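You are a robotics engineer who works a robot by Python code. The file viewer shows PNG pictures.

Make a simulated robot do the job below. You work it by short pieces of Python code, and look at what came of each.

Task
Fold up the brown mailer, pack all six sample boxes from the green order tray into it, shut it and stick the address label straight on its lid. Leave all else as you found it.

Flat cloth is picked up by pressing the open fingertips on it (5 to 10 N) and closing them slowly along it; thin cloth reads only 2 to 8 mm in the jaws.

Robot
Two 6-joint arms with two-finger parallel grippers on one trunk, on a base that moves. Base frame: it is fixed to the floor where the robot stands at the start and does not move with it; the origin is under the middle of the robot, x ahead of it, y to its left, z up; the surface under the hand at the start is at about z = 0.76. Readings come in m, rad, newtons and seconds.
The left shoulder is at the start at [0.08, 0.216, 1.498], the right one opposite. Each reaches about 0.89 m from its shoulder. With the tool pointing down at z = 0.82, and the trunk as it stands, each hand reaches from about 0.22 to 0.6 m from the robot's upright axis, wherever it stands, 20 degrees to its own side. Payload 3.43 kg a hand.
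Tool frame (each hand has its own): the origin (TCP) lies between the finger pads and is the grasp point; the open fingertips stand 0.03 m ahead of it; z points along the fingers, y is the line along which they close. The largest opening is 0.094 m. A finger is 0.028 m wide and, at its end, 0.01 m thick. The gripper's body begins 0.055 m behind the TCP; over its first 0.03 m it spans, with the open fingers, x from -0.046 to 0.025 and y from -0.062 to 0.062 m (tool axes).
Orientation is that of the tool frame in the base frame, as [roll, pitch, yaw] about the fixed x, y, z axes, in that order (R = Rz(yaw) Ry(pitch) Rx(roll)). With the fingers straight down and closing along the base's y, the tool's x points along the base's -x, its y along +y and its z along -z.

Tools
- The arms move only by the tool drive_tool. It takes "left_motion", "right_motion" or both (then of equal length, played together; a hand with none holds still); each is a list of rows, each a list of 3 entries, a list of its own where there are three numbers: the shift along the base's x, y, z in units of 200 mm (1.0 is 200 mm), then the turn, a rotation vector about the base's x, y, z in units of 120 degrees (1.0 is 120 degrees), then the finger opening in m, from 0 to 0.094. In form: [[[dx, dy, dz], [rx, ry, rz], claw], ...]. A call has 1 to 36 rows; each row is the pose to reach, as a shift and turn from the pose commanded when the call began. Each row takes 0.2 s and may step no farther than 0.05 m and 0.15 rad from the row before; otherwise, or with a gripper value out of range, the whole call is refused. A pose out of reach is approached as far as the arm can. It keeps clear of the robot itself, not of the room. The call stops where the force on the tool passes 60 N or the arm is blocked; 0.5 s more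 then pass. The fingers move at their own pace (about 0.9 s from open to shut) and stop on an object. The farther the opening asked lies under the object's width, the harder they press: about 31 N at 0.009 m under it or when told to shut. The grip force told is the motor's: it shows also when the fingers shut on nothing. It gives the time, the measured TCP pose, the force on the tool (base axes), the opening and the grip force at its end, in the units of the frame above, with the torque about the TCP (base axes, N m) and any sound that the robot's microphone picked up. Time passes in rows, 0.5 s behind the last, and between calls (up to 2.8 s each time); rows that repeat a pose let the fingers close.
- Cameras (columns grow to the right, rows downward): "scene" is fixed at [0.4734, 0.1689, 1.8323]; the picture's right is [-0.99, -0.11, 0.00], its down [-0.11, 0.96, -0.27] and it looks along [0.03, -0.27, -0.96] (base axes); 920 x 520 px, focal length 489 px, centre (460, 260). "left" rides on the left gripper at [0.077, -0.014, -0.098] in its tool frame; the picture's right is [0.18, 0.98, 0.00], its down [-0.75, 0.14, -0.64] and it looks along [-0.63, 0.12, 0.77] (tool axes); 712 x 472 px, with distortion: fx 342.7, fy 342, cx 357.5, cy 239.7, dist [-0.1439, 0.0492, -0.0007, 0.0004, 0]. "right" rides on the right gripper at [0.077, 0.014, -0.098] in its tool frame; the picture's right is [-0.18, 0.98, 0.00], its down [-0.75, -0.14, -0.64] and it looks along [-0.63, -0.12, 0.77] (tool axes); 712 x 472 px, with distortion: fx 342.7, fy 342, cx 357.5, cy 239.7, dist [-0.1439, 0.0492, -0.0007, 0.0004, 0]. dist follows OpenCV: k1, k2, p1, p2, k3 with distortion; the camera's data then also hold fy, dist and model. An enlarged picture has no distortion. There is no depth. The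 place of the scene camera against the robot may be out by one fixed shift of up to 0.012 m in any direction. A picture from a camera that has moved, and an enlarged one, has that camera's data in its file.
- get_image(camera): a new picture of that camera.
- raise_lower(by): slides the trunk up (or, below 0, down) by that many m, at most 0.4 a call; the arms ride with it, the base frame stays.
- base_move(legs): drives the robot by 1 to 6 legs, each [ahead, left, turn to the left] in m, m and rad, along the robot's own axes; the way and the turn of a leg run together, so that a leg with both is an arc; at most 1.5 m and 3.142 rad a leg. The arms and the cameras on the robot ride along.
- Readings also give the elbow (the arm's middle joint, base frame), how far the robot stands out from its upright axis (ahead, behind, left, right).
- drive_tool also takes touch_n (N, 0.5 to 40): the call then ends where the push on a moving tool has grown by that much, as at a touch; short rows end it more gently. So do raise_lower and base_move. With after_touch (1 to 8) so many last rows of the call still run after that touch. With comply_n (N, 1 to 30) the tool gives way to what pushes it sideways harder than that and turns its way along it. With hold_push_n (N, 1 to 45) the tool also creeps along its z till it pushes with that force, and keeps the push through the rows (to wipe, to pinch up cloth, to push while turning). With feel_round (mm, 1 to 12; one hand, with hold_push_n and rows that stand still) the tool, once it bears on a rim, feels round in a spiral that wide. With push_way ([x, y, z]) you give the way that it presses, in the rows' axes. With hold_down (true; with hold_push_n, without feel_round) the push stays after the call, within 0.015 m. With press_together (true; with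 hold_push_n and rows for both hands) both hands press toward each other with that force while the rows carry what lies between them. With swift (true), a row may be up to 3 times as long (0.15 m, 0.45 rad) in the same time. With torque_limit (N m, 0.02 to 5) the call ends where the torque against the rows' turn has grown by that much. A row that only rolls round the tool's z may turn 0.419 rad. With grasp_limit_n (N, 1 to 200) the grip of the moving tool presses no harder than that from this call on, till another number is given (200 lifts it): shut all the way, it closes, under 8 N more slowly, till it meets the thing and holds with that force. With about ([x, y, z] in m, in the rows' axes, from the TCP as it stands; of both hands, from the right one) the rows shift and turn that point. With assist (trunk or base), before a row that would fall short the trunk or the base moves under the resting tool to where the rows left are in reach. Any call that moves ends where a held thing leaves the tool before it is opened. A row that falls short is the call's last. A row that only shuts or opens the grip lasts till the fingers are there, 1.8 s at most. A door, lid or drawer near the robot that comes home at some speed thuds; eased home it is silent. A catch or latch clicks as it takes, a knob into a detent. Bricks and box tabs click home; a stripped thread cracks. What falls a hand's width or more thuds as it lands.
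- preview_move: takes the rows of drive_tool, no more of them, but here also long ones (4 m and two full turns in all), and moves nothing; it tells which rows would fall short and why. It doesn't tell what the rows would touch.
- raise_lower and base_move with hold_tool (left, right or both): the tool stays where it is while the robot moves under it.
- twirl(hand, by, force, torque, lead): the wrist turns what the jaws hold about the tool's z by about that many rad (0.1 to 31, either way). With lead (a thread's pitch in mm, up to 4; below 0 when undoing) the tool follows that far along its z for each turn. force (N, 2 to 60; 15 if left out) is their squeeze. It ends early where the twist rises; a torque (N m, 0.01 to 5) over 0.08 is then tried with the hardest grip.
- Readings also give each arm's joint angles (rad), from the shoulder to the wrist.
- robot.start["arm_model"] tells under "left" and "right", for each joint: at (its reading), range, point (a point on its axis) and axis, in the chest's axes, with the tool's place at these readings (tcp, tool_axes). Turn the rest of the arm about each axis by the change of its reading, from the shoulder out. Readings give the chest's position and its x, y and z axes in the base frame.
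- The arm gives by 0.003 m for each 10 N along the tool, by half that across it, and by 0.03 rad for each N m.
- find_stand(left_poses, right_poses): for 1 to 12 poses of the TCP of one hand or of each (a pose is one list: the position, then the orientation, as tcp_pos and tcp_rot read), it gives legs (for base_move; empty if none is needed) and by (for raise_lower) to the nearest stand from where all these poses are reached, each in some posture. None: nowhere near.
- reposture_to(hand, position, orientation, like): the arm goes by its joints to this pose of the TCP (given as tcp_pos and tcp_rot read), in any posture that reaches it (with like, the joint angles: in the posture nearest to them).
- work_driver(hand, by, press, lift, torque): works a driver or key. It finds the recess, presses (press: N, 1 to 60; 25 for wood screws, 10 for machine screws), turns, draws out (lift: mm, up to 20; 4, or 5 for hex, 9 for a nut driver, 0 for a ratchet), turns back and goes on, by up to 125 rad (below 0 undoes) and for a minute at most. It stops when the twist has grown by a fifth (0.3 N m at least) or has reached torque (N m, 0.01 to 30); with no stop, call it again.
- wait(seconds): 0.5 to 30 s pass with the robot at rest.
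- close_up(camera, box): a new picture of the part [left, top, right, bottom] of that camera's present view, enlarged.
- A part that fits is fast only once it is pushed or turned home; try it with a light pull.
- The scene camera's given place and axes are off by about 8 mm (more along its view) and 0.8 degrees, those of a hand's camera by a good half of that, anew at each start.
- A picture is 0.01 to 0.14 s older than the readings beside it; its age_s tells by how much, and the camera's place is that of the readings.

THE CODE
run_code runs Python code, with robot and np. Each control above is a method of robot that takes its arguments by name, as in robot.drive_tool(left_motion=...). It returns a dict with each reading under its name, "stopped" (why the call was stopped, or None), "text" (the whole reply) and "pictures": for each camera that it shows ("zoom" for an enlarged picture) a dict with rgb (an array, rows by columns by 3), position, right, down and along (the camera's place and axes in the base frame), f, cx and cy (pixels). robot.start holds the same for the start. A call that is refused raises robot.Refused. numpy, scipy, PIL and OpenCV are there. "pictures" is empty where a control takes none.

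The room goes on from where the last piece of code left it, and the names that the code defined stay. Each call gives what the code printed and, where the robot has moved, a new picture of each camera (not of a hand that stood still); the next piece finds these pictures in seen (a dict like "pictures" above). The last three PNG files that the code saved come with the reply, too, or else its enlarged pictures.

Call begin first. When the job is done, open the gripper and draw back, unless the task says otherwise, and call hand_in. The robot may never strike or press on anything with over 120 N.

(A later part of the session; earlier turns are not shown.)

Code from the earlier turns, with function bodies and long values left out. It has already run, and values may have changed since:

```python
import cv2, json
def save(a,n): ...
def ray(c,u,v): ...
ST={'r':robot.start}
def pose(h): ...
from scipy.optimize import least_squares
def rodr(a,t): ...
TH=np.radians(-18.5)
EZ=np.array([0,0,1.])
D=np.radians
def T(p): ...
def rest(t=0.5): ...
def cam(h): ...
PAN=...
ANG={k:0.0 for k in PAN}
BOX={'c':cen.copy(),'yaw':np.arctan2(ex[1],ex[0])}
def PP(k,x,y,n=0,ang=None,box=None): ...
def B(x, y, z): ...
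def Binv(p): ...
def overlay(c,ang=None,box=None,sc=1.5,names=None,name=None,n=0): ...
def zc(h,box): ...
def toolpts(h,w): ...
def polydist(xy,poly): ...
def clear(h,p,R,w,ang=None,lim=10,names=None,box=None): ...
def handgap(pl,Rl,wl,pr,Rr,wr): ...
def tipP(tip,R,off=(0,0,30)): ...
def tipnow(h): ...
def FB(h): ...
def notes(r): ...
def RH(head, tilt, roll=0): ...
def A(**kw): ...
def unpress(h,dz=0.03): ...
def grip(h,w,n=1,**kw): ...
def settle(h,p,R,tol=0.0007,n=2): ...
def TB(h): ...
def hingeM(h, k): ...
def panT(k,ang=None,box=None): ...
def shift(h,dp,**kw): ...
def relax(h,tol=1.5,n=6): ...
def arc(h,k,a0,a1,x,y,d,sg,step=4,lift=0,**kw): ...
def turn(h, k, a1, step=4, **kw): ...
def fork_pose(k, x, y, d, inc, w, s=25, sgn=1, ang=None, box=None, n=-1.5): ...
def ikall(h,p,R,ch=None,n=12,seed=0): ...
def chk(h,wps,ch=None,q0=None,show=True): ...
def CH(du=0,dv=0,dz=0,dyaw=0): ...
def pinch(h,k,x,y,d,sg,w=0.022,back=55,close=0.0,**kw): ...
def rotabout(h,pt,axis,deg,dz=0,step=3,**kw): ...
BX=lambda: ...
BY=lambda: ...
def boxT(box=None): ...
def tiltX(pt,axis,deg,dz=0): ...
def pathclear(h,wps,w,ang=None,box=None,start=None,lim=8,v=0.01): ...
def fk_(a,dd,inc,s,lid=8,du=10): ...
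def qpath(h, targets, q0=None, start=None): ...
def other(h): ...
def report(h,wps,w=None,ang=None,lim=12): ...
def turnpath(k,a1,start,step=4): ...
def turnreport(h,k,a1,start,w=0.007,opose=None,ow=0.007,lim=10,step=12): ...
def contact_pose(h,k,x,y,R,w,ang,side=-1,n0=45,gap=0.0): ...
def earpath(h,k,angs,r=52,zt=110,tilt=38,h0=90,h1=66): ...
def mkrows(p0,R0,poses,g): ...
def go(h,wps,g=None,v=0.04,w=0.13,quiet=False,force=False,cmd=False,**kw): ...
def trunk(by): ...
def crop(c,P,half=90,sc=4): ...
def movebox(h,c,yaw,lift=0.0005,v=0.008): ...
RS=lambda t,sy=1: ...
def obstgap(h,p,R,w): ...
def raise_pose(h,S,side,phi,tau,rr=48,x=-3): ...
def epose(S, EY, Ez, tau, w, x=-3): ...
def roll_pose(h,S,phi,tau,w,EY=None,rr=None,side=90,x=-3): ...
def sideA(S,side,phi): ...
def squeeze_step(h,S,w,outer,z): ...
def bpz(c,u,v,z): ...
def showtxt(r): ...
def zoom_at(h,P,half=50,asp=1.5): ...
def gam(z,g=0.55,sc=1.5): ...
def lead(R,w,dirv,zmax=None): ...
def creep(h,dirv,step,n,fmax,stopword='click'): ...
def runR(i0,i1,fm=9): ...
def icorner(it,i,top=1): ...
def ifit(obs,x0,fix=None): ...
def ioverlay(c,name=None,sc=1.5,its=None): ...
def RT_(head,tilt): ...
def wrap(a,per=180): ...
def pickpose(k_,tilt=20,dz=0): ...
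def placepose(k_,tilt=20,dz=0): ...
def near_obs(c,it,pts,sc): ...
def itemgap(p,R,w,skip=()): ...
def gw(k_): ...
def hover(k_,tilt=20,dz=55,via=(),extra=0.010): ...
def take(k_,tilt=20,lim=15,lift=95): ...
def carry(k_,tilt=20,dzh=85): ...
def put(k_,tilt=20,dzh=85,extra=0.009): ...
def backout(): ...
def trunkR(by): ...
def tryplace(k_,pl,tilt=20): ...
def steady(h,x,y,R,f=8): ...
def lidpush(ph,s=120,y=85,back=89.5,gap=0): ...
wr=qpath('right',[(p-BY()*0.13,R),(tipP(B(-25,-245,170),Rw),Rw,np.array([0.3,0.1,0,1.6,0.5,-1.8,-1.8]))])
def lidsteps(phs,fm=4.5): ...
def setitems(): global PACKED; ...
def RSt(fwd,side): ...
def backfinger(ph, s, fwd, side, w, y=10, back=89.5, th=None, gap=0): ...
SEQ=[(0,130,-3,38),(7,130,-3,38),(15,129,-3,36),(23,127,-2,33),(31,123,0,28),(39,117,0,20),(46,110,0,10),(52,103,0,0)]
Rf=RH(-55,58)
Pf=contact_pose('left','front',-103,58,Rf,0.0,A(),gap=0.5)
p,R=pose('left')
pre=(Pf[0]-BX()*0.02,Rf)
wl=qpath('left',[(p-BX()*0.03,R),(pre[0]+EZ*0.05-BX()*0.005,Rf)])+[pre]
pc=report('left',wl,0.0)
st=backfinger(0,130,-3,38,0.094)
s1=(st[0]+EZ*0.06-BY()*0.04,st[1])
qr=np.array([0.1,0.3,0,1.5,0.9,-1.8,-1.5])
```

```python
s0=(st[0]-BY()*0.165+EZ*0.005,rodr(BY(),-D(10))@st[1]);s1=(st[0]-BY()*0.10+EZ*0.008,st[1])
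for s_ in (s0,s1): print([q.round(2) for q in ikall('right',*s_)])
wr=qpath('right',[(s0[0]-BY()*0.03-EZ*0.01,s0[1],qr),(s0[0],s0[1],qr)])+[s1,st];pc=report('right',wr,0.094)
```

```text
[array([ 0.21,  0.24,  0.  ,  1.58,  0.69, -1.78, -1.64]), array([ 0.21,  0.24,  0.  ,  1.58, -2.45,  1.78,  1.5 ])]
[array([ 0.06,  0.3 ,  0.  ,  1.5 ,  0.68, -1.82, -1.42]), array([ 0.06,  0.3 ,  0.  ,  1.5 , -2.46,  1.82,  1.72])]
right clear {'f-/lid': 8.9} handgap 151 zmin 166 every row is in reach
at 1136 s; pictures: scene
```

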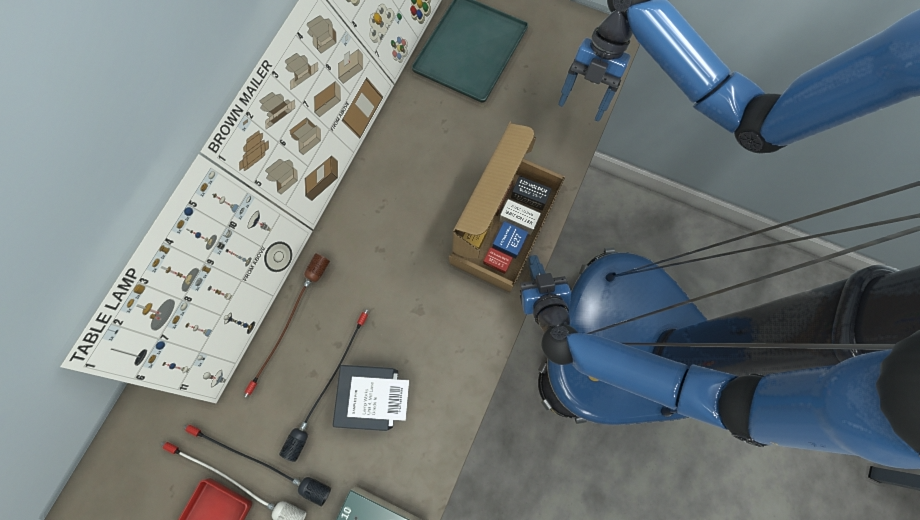

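```python
go('right',wr[:-2],g=0.094,quiet=True);go('right',wr[-2:],v=0.015,quiet=True);settle('right',*st);rest(0.5);print(FB('right').round(1))
def seqrun(items,fm=6):
    for ph,s,fw,sd in items:
        r=go('right',[backfinger(ph,s,fw,sd,0.094)],v=0.004,cmd=True,quiet=True);r=rest(0.5);notes(r);print(ph,FB('right').round(1),FB('left').round(1))
        if np.linalg.norm(FB('right'))>fm: print('high');break
    ANG.update(lid=ph,back=89.5)
    c=cam('right');overlay(c,name='o1.png');z=zc('scene',[420,110,600,310]);overlay(z,name='o2.png');c=cam('left');overlay(c,name='o3.png')
seqrun(SEQ[1:5])
```

```text
[ 0.3 -0.  -0.1]
7 [ 0.6 -0.3  0. ] [-0.1 -0.1 -0.1]
15 [ 1.3 -0.5  0.5] [-0.6 -0.1 -0.2]
23 [2.1 0.7 1.4] [-0.9 -0.5  0.1]
31 [1.5 0.5 2.7] [-0.8  0.  -0.3]
at 1150 s; pictures: scene, right, o1.png, o2.png, o3.png
```

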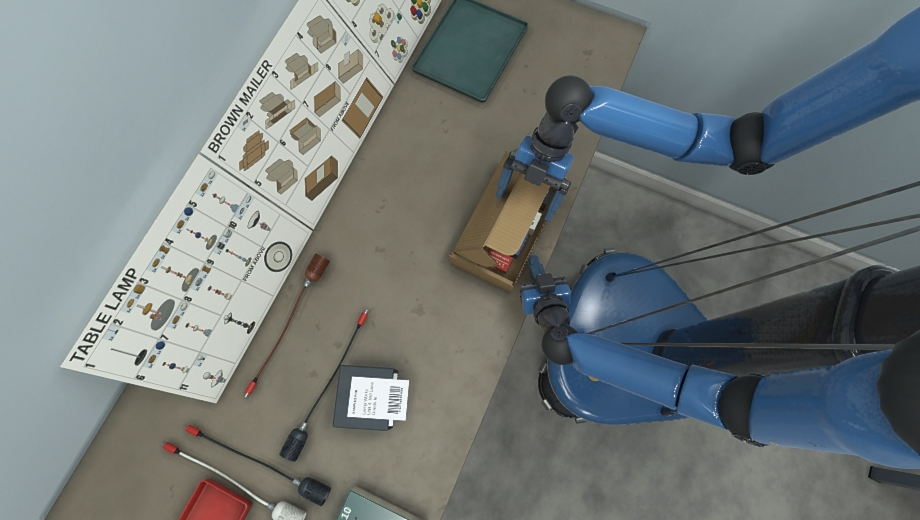

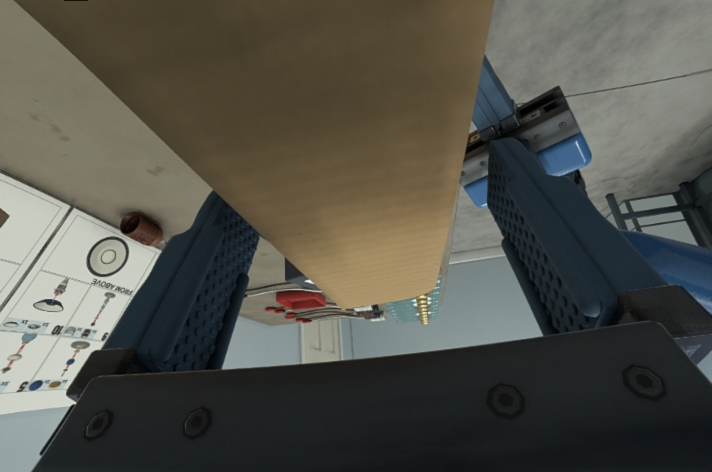

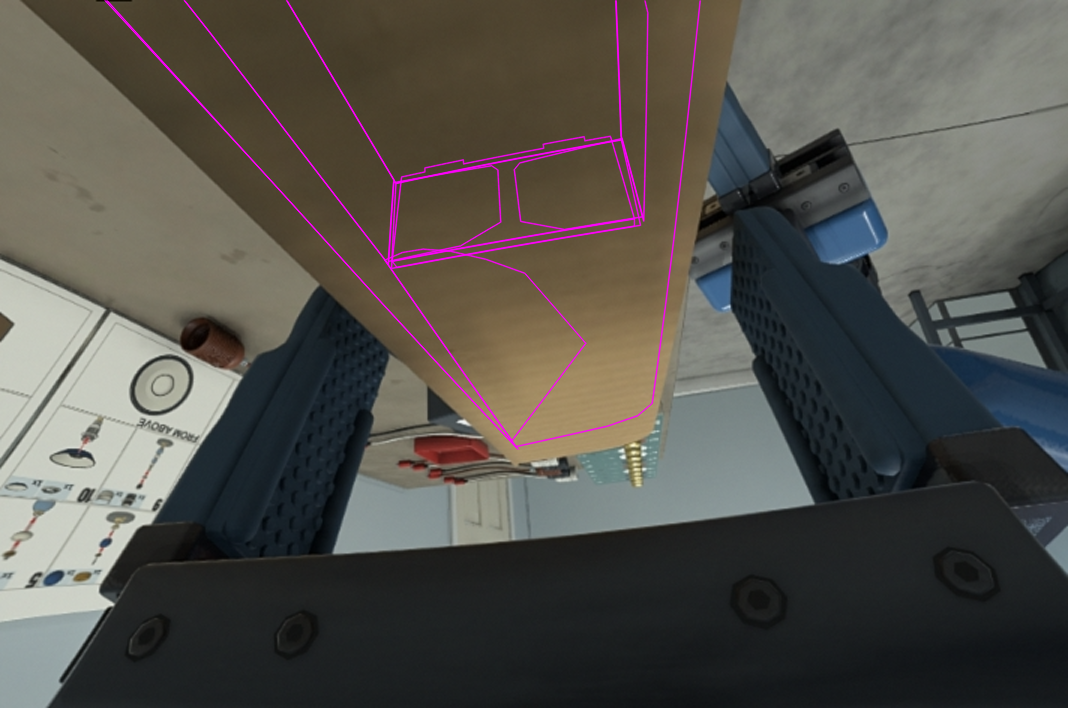

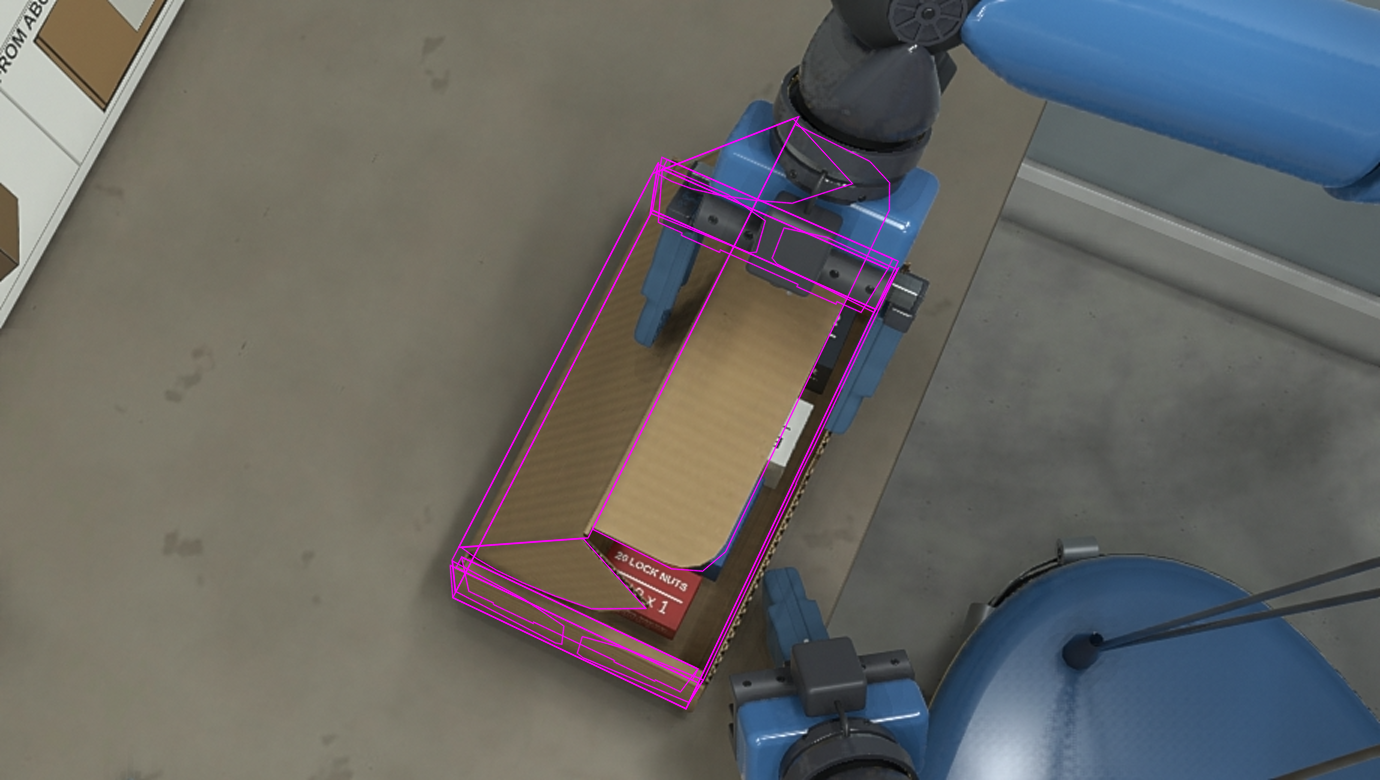

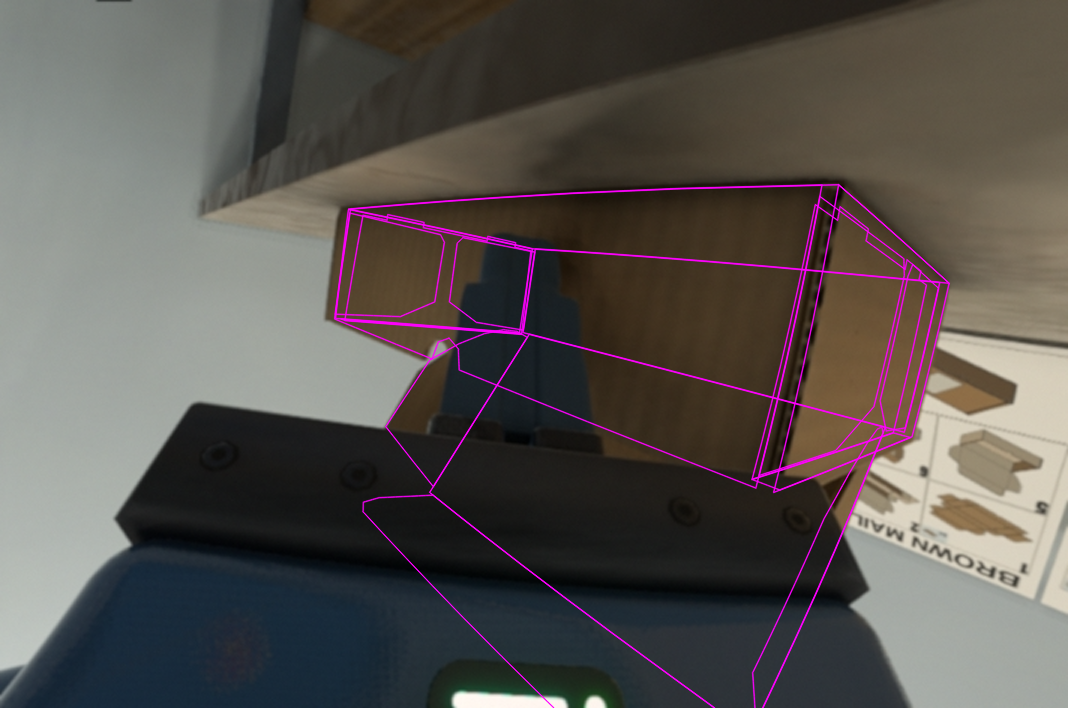

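```python
seqrun(SEQ[5:])
```

```text
39 [1.5 0.4 2.7] [-0.6 -0.1 -0.4]
46 [1.7 0.8 2.7] [-0.9 -0.3 -0.2]
52 [0.8 0.1 3.3] [-0.8 -0.4 -0.4]
at 1155 s; pictures: scene, right, o1.png, o2.png, o3.png
```

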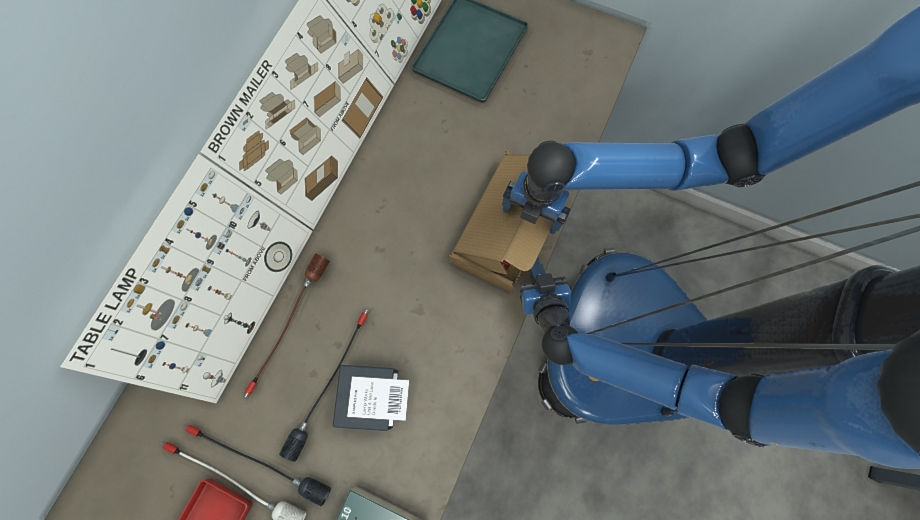

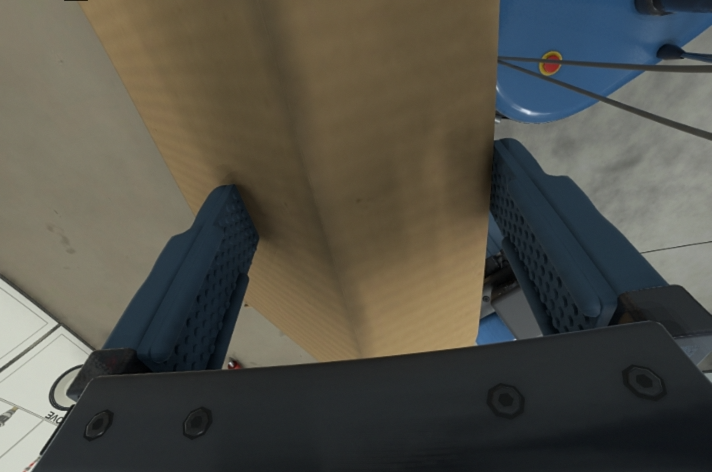

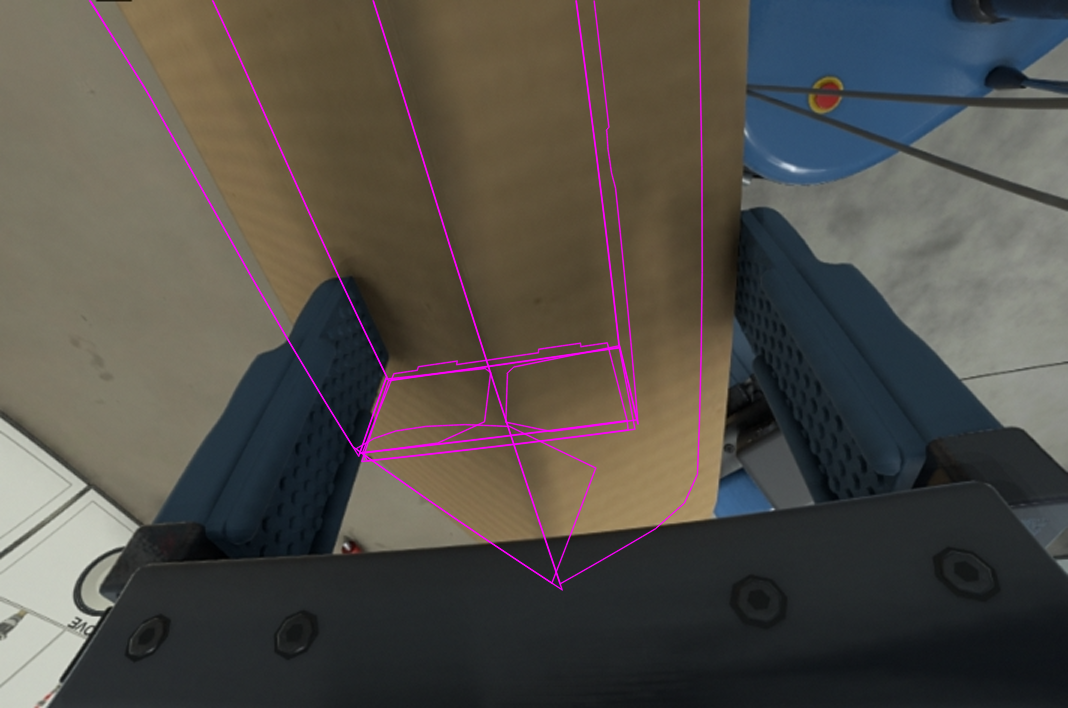

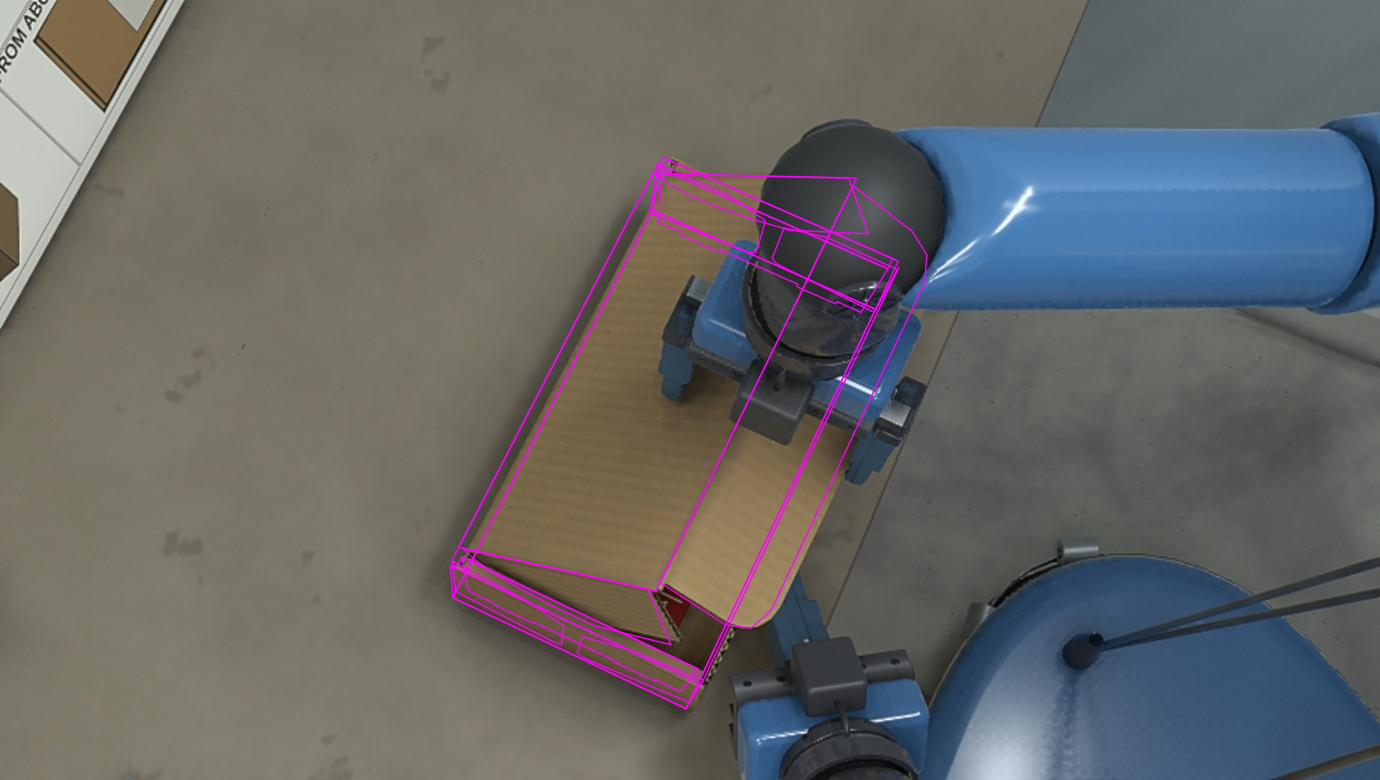

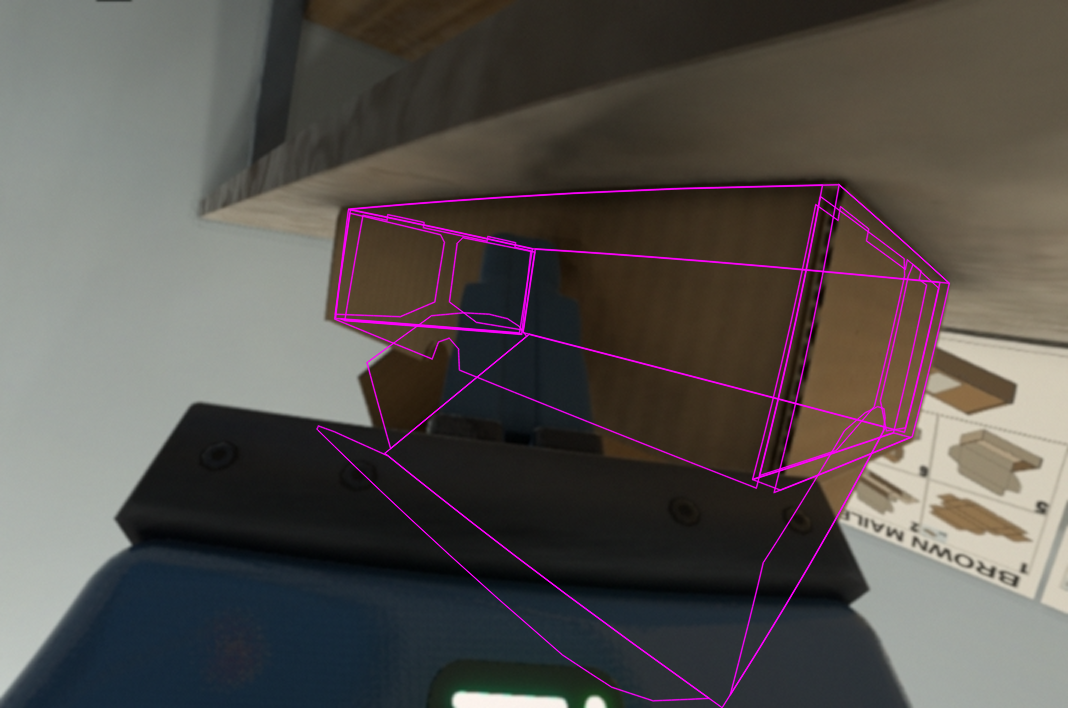

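```python
def linefit(obs,free,boxfree=(),apply=True,sc=1.5):
    # obs: (cam,panel,(x0,y0),(x1,y1),n,u,v)
    def mk(x):
        a=dict(ANG);a.update(dict(zip(free,x)));b=dict(BOX);e=dict(zip(boxfree,x[len(free):]))
        b={'c':BOX['c']+BX()*e.get('x',0)/1000+BY()*e.get('y',0)/1000,'yaw':BOX['yaw']+D(e.get('yaw',0))};return a,b
    def f(x):
        a,b=mk(x);out=[]
        for c,k,p0,p1,n,u,v in obs:
            o,d=ray(c,u/sc,v/sc);A_=PP(k,*p0,n,a,b);B_=PP(k,*p1,n,a,b);nn=np.cross(d,B_-A_);nn/=np.linalg.norm(nn)
            out.append((A_-o)@nn*1000)
        return np.array(out)
    s=least_squares(f,[ANG[k] for k in free]+[0.0]*len(boxfree));a,b=mk(s.x)
    print({k:round(a[k],1) for k in free},dict(zip(boxfree,s.x[len(free):].round(1))),'res mm',s.fun.round(1))
    if apply: ANG.update(a);BOX.update(b)
YL=lambda x:((x,-100),(x,100))
cr=cam('right')
linefit([(cr,'tuck',*YL(348),-1.5,748,2),(cr,'tuck',*YL(348),-1.5,724,440),(cr,'lid',*YL(285),-1.5,420,100),(cr,'lid',*YL(285),-1.5,527,480),(cr,'lid',*YL(142),-1.5,124,2),(cr,'lid',*YL(142),-1.5,285,305)],['back','lid','tuck'])
for hd,tl,yy in [(-125,45,30),(-140,35,30),(-150,28,30),(-115,50,30)]:
    Rb=RH(hd,tl);Pb=contact_pose('left','back',93,yy,Rb,0.0,A(back=89),gap=0.5)
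    print(hd,tl,Binv(Pb[0]+Rb[:,2]*0.03).round(1),[q.round(2) for q in ikall('left',*Pb) if q[5]<0],clear('left',*Pb,0.0,lim=15),round(handgap(*Pb,0,*pose('right'),0.094)))
```

```text
{'back': np.float64(98.2), 'lid': np.float64(39.8), 'tuck': np.float64(66.0)} {} res mm [ 0.4 -0.4  1.  -1.   0.7 -0.7]
-125 45 [91.4 30.  19.2] [] {'f+/table': 9.3, 'f+/back': 13.0, 'f-/table': 9.3, 'f-/back': 4.9} 91
-140 35 [92.7 30.  19.2] [] {'f+/table': 11.2, 'f+/back': 10.9, 'f-/table': 11.2, 'f-/back': 4.6} 86
-150 28 [93.1 30.  19.2] [] {'f+/table': 12.6, 'f+/back': 9.3, 'f-/table': 12.6, 'f-/back': 4.3} 80
-115 50 [90.4 30.  19.2] [] {'f+/table': 8.5, 'f+/back': 14.0, 'f-/table': 8.5, 'f-/floor': 11.5, 'f-/back': 5.0, 'body/back': 7.3, 'body/lid': 7.4, 'body/eBL': 14.8, 'body/sideL': 9.1, 'body/stripL': 10.0, 'body/inL': 9.5} 91
at 1155 s; pictures: none, as the robot has not moved
```

```python
ANG.update(back=93,lid=47,tuck=66)
for hd,tl,ro in [(-125,45,180),(-125,45,90),(-110,40,180),(-125,35,180),(-125,45,-90),(-105,35,90),(-115,35,120),(-110,45,-90)]:
    Rb=RH(hd,tl,ro);Pb=contact_pose('left','back',93,30,Rb,0.0,A(back=89),gap=0.5)
    print(hd,tl,ro,Binv(Pb[0]+Rb[:,2]*0.03).round(1),[q.round(2) for q in ikall('left',*Pb)],{k_:v_ for k_,v_ in clear('left',*Pb,0.0,A(back=89,lid=52),lim=15).items() if k_[0]!='f'},round(handgap(*Pb,0,*pose('right'),0.094)))
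print(np.round(ST['r']['left_joint angles'],2))
```

```text
-125 45 180 [91.4 30.  19.2] [] {'body/back': 11.7, 'body/lid': 11.8} 92
-125 45 90 [93.  30.  19.2] [] {} 92
-110 40 180 [90.5 30.  19.2] [] {'body/back': -8.9, 'body/lid': -6.3, 'body/dustL': 4.4, 'body/eBL': 14.1, 'body/stripL': 10.1, 'body/inL': 10.1} 80
-125 35 180 [92.2 30.  19.2] [] {'body/back': 14.1, 'body/lid': 13.8} 75
-125 45 -90 [93.  30.  19.2] [] {} 92
-105 35 90 [93.1 30.  19.2] [] {'body/back': 10.8, 'body/lid': 10.8, 'cam/lid': 2.1, 'cam/dustL': 3.8} 70
-115 35 120 [92.2 30.  19.2] [] {'body/back': 4.5, 'body/lid': 4.4, 'body/dustL': 11.5} 51
-110 45 -90 [93.  30.  19.2] [] {'body/back': -2.6, 'body/lid': -2.3, 'body/dustL': 5.4, 'body/eBL': 5.6, 'body/sideL': 7.5, 'body/stripL': 9.1, 'body/inL': 8.7} 84
[ 0.01 -0.22  0.    1.32  1.22 -0.86 -1.74]
at 1155 s; pictures: none, as the robot has not moved
```

```python
Rl=RS(14)
p,R=pose('left')
t1=(p-BX()*0.03,R);t2=(tipP(B(-110,190,110),RH(-60,35)),RH(-60,35));t3=(tipP(B(-10,200,115),Rl),Rl);t4=(tipP(B(10,150,92),Rl),Rl)
wl=qpath('left',[t1,t2,t3])+[t4];pc=report('left',wl,0.0);print(clear('left',tipP(B(10,141.5,72),Rl),Rl,0.0,lim=15))
if not pc or min(pc.values())>4:
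    go('left',wl[:-1],quiet=True,v=0.03);go('left',[t4],quiet=True,v=0.015);settle('left',*t4);rest(0.5);print(FB('right').round(1))
    cl=cam('left');overlay(cl,name='o1.png');z=zc('scene',[420,110,600,310]);overlay(z,name='o2.png')
```

```text
left clear {'f+/front': 8.5, 'f-/dustL': 9.0} handgap 73 zmin 12 every row is in reach
{'f+/dustL': 8.5, 'f+/eBL': 11.8, 'f+/sideL': 2.9, 'f+/stripL': 3.2, 'f+/inL': 8.9, 'f-/lid': 7.3, 'f-/dustL': -0.9, 'f-/eBL': 11.8, 'f-/sideL': 2.9, 'f-/stripL': 1.7, 'f-/inL': 4.5}
[ 0.2 -0.4  1.8]
at 1164 s; pictures: scene, left, o1.png, o2.png
```

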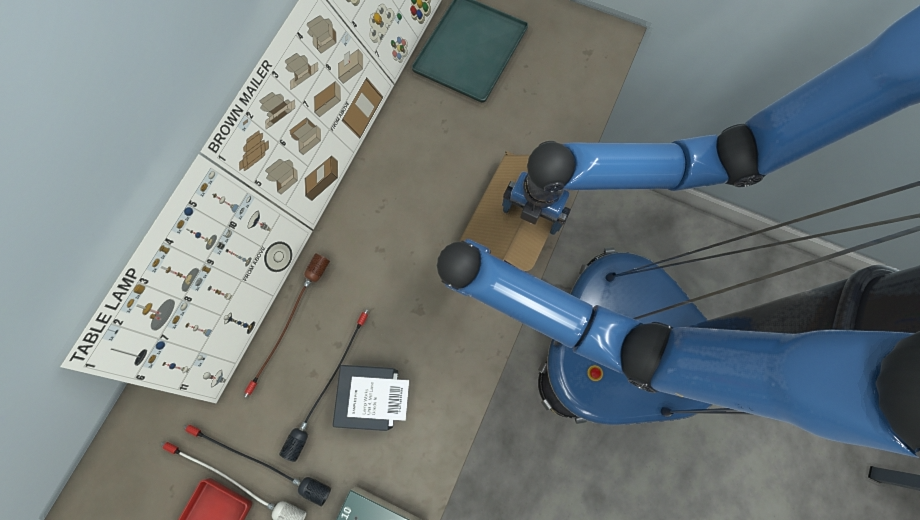

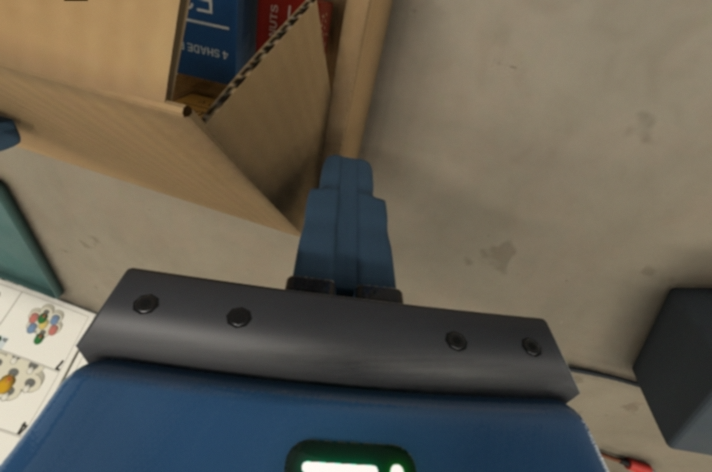

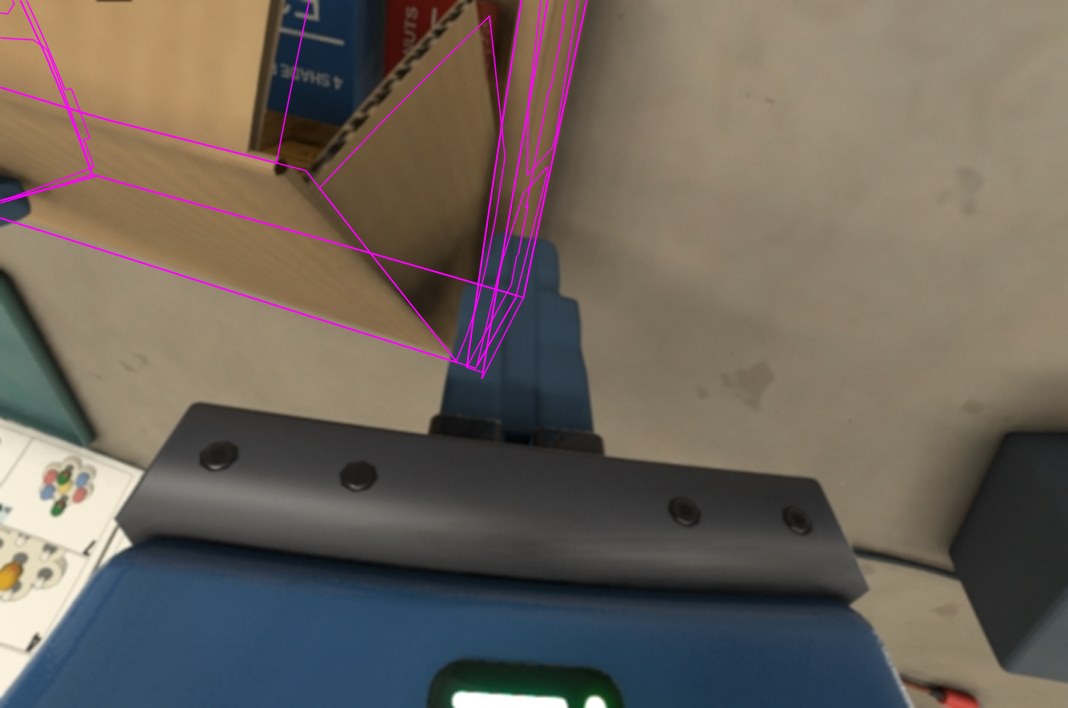

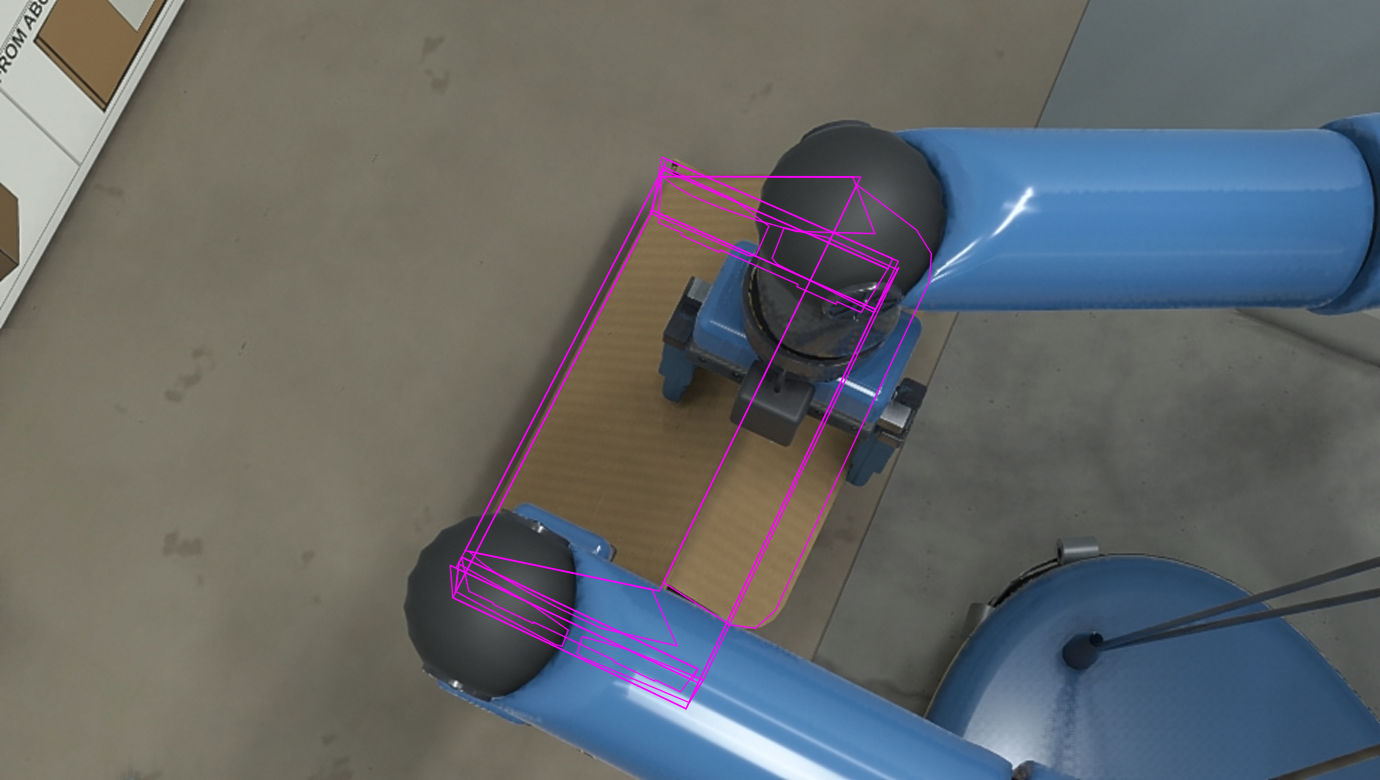

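```python
z=zc('scene',[480,140,550,185]);overlay(z,name='o2.png');save(cv2.resize(z['rgb'],None,fx=1.5,fy=1.5,interpolation=cv2.INTER_CUBIC),'o3.png')
save(cv2.resize(cl['rgb'],None,fx=1.5,fy=1.5,interpolation=cv2.INTER_CUBIC),'o1.png')
```

```text
at 1164 s; pictures: o2.png, o3.png, o1.png
```

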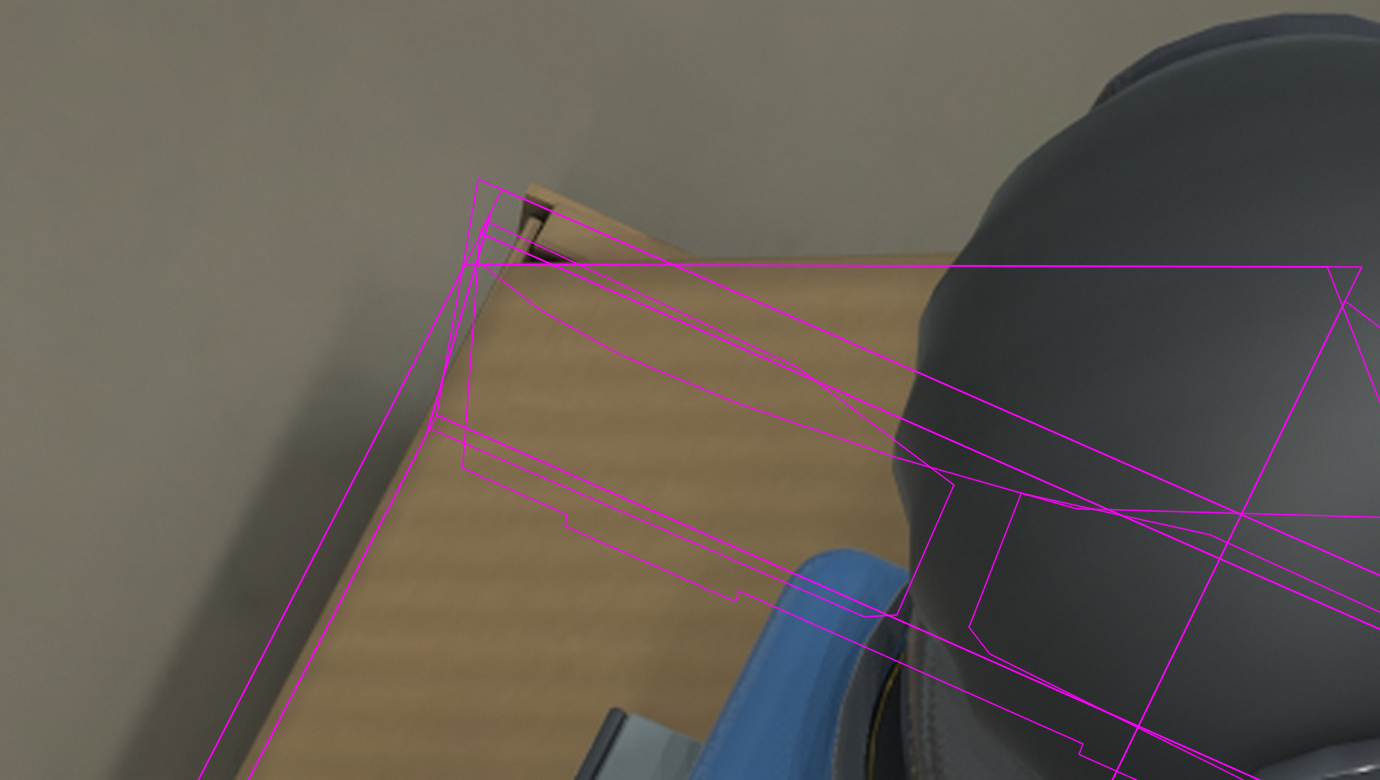

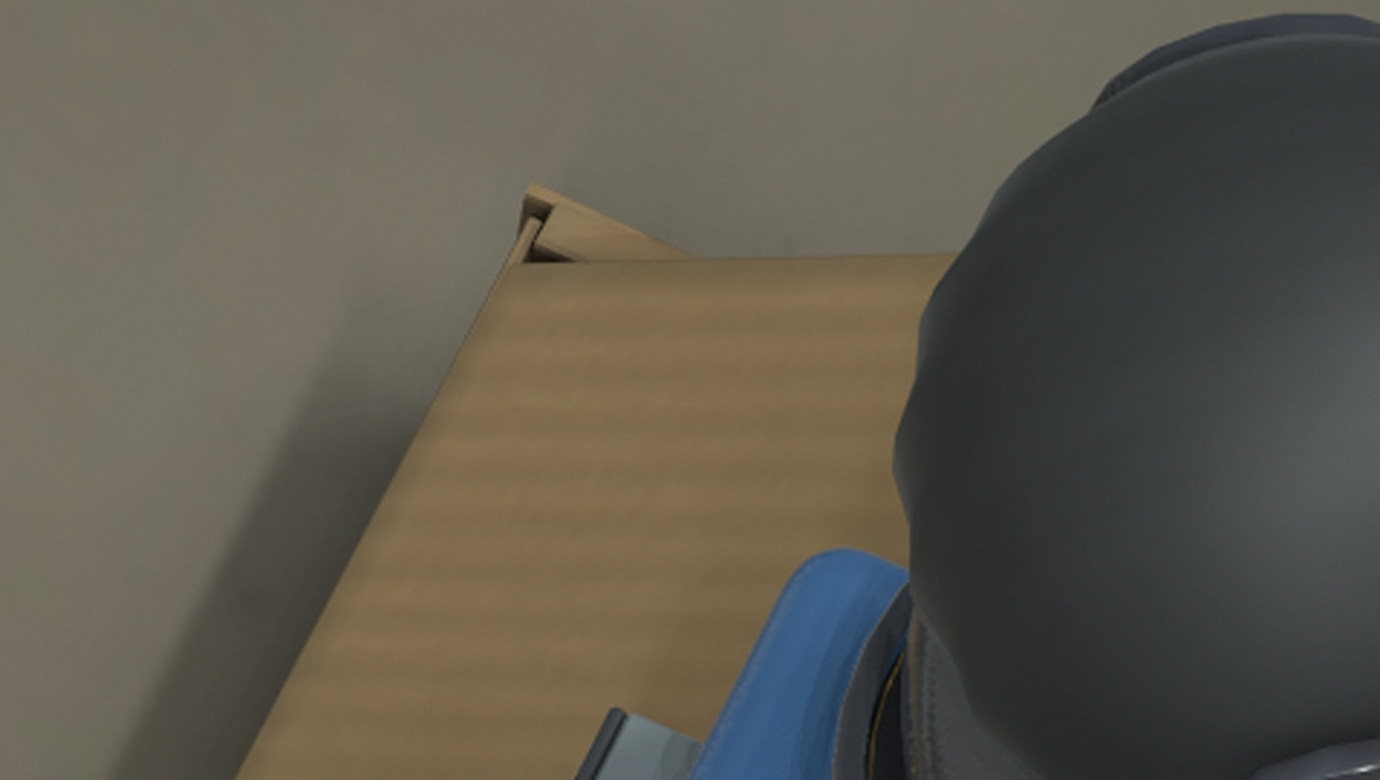

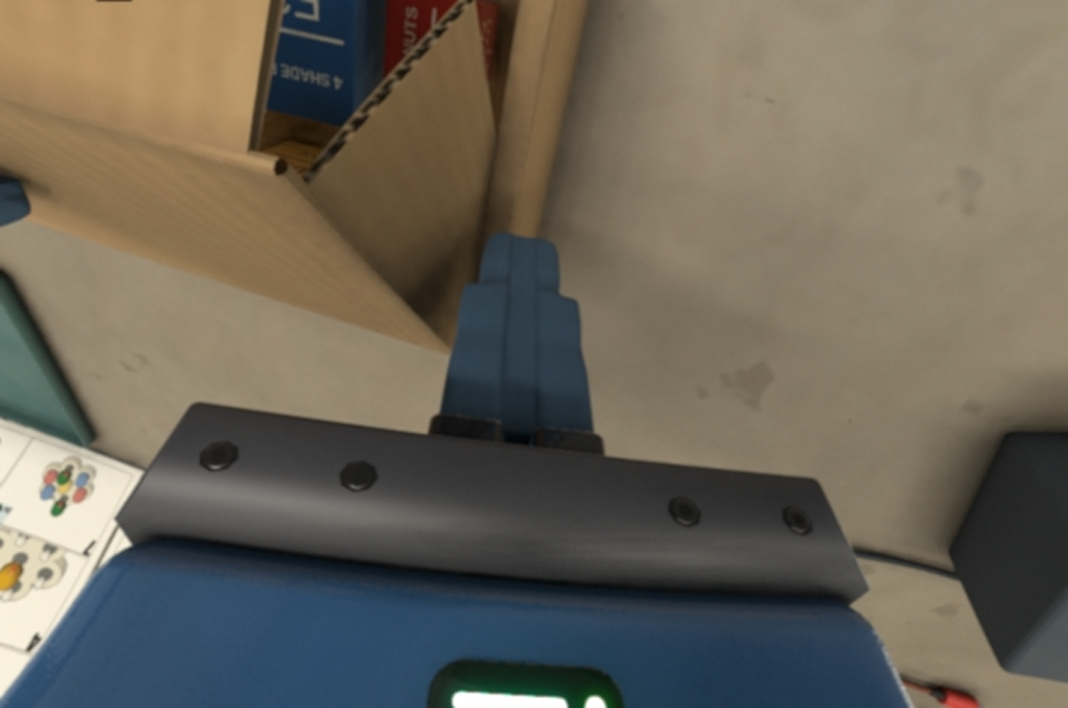

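```python
def pt(c,k,x,y,u,v,n=0): return [(c,k,(x-50,y),(x+50,y),n,u,v),(c,k,(x,y-50),(x,y+50),n,u,v)]
ANG['back']=91.7;cr=cam('right')
obs=pt(z,'sideR',75,-206.5,531,190)+pt(cl,'lid',285,127,280,167)+[(cl,'sideL',(-75,206.5),(75,206.5),-1.5,565,100),(cl,'sideL',(-75,206.5),(75,206.5),-1.5,543,220),
 (cl,'lid',*YL(142),-1.5,60,226),(cl,'lid',*YL(142),-1.5,430,346),(z,'lid',*YL(142),-1.5,240,778),
 (cr,'tuck',*YL(348),-1.5,748,2),(cr,'tuck',*YL(348),-1.5,724,440),(cr,'lid',*YL(285),-1.5,420,100),(cr,'lid',*YL(285),-1.5,527,480),(cr,'lid',*YL(142),-1.5,124,2),(cr,'lid',*YL(142),-1.5,285,305)]
linefit(obs,['lid','tuck'],('x','y','yaw'));setitems();print(T(BOX['c']),np.degrees(BOX['yaw']-TH))
overlay(cl,name='o1.png');overlay(cr,name='o2.png');overlay(zc('scene',[420,110,600,310]),name='o3.png');print(clear('right',*pose('right'),0.094,lim=15))
```

```text
{'lid': np.float64(45.9), 'tuck': np.float64(65.7)} {'x': np.float64(-8.0), 'y': np.float64(6.0), 'yaw': np.float64(-1.0)} res mm [-5.5 -1.9  2.8  1.1  2.   3.8  0.5  1.3 -1.5 -0.6  0.6  1.2  0.8  0.4  0.5]
[ 0.4559 -0.0697  0.76  ] -1.8302026458852685
{'f+/tuck': -4.0, 'f-/lid': 1.6}
at 1164 s; pictures: o1.png, o2.png, o3.png
```

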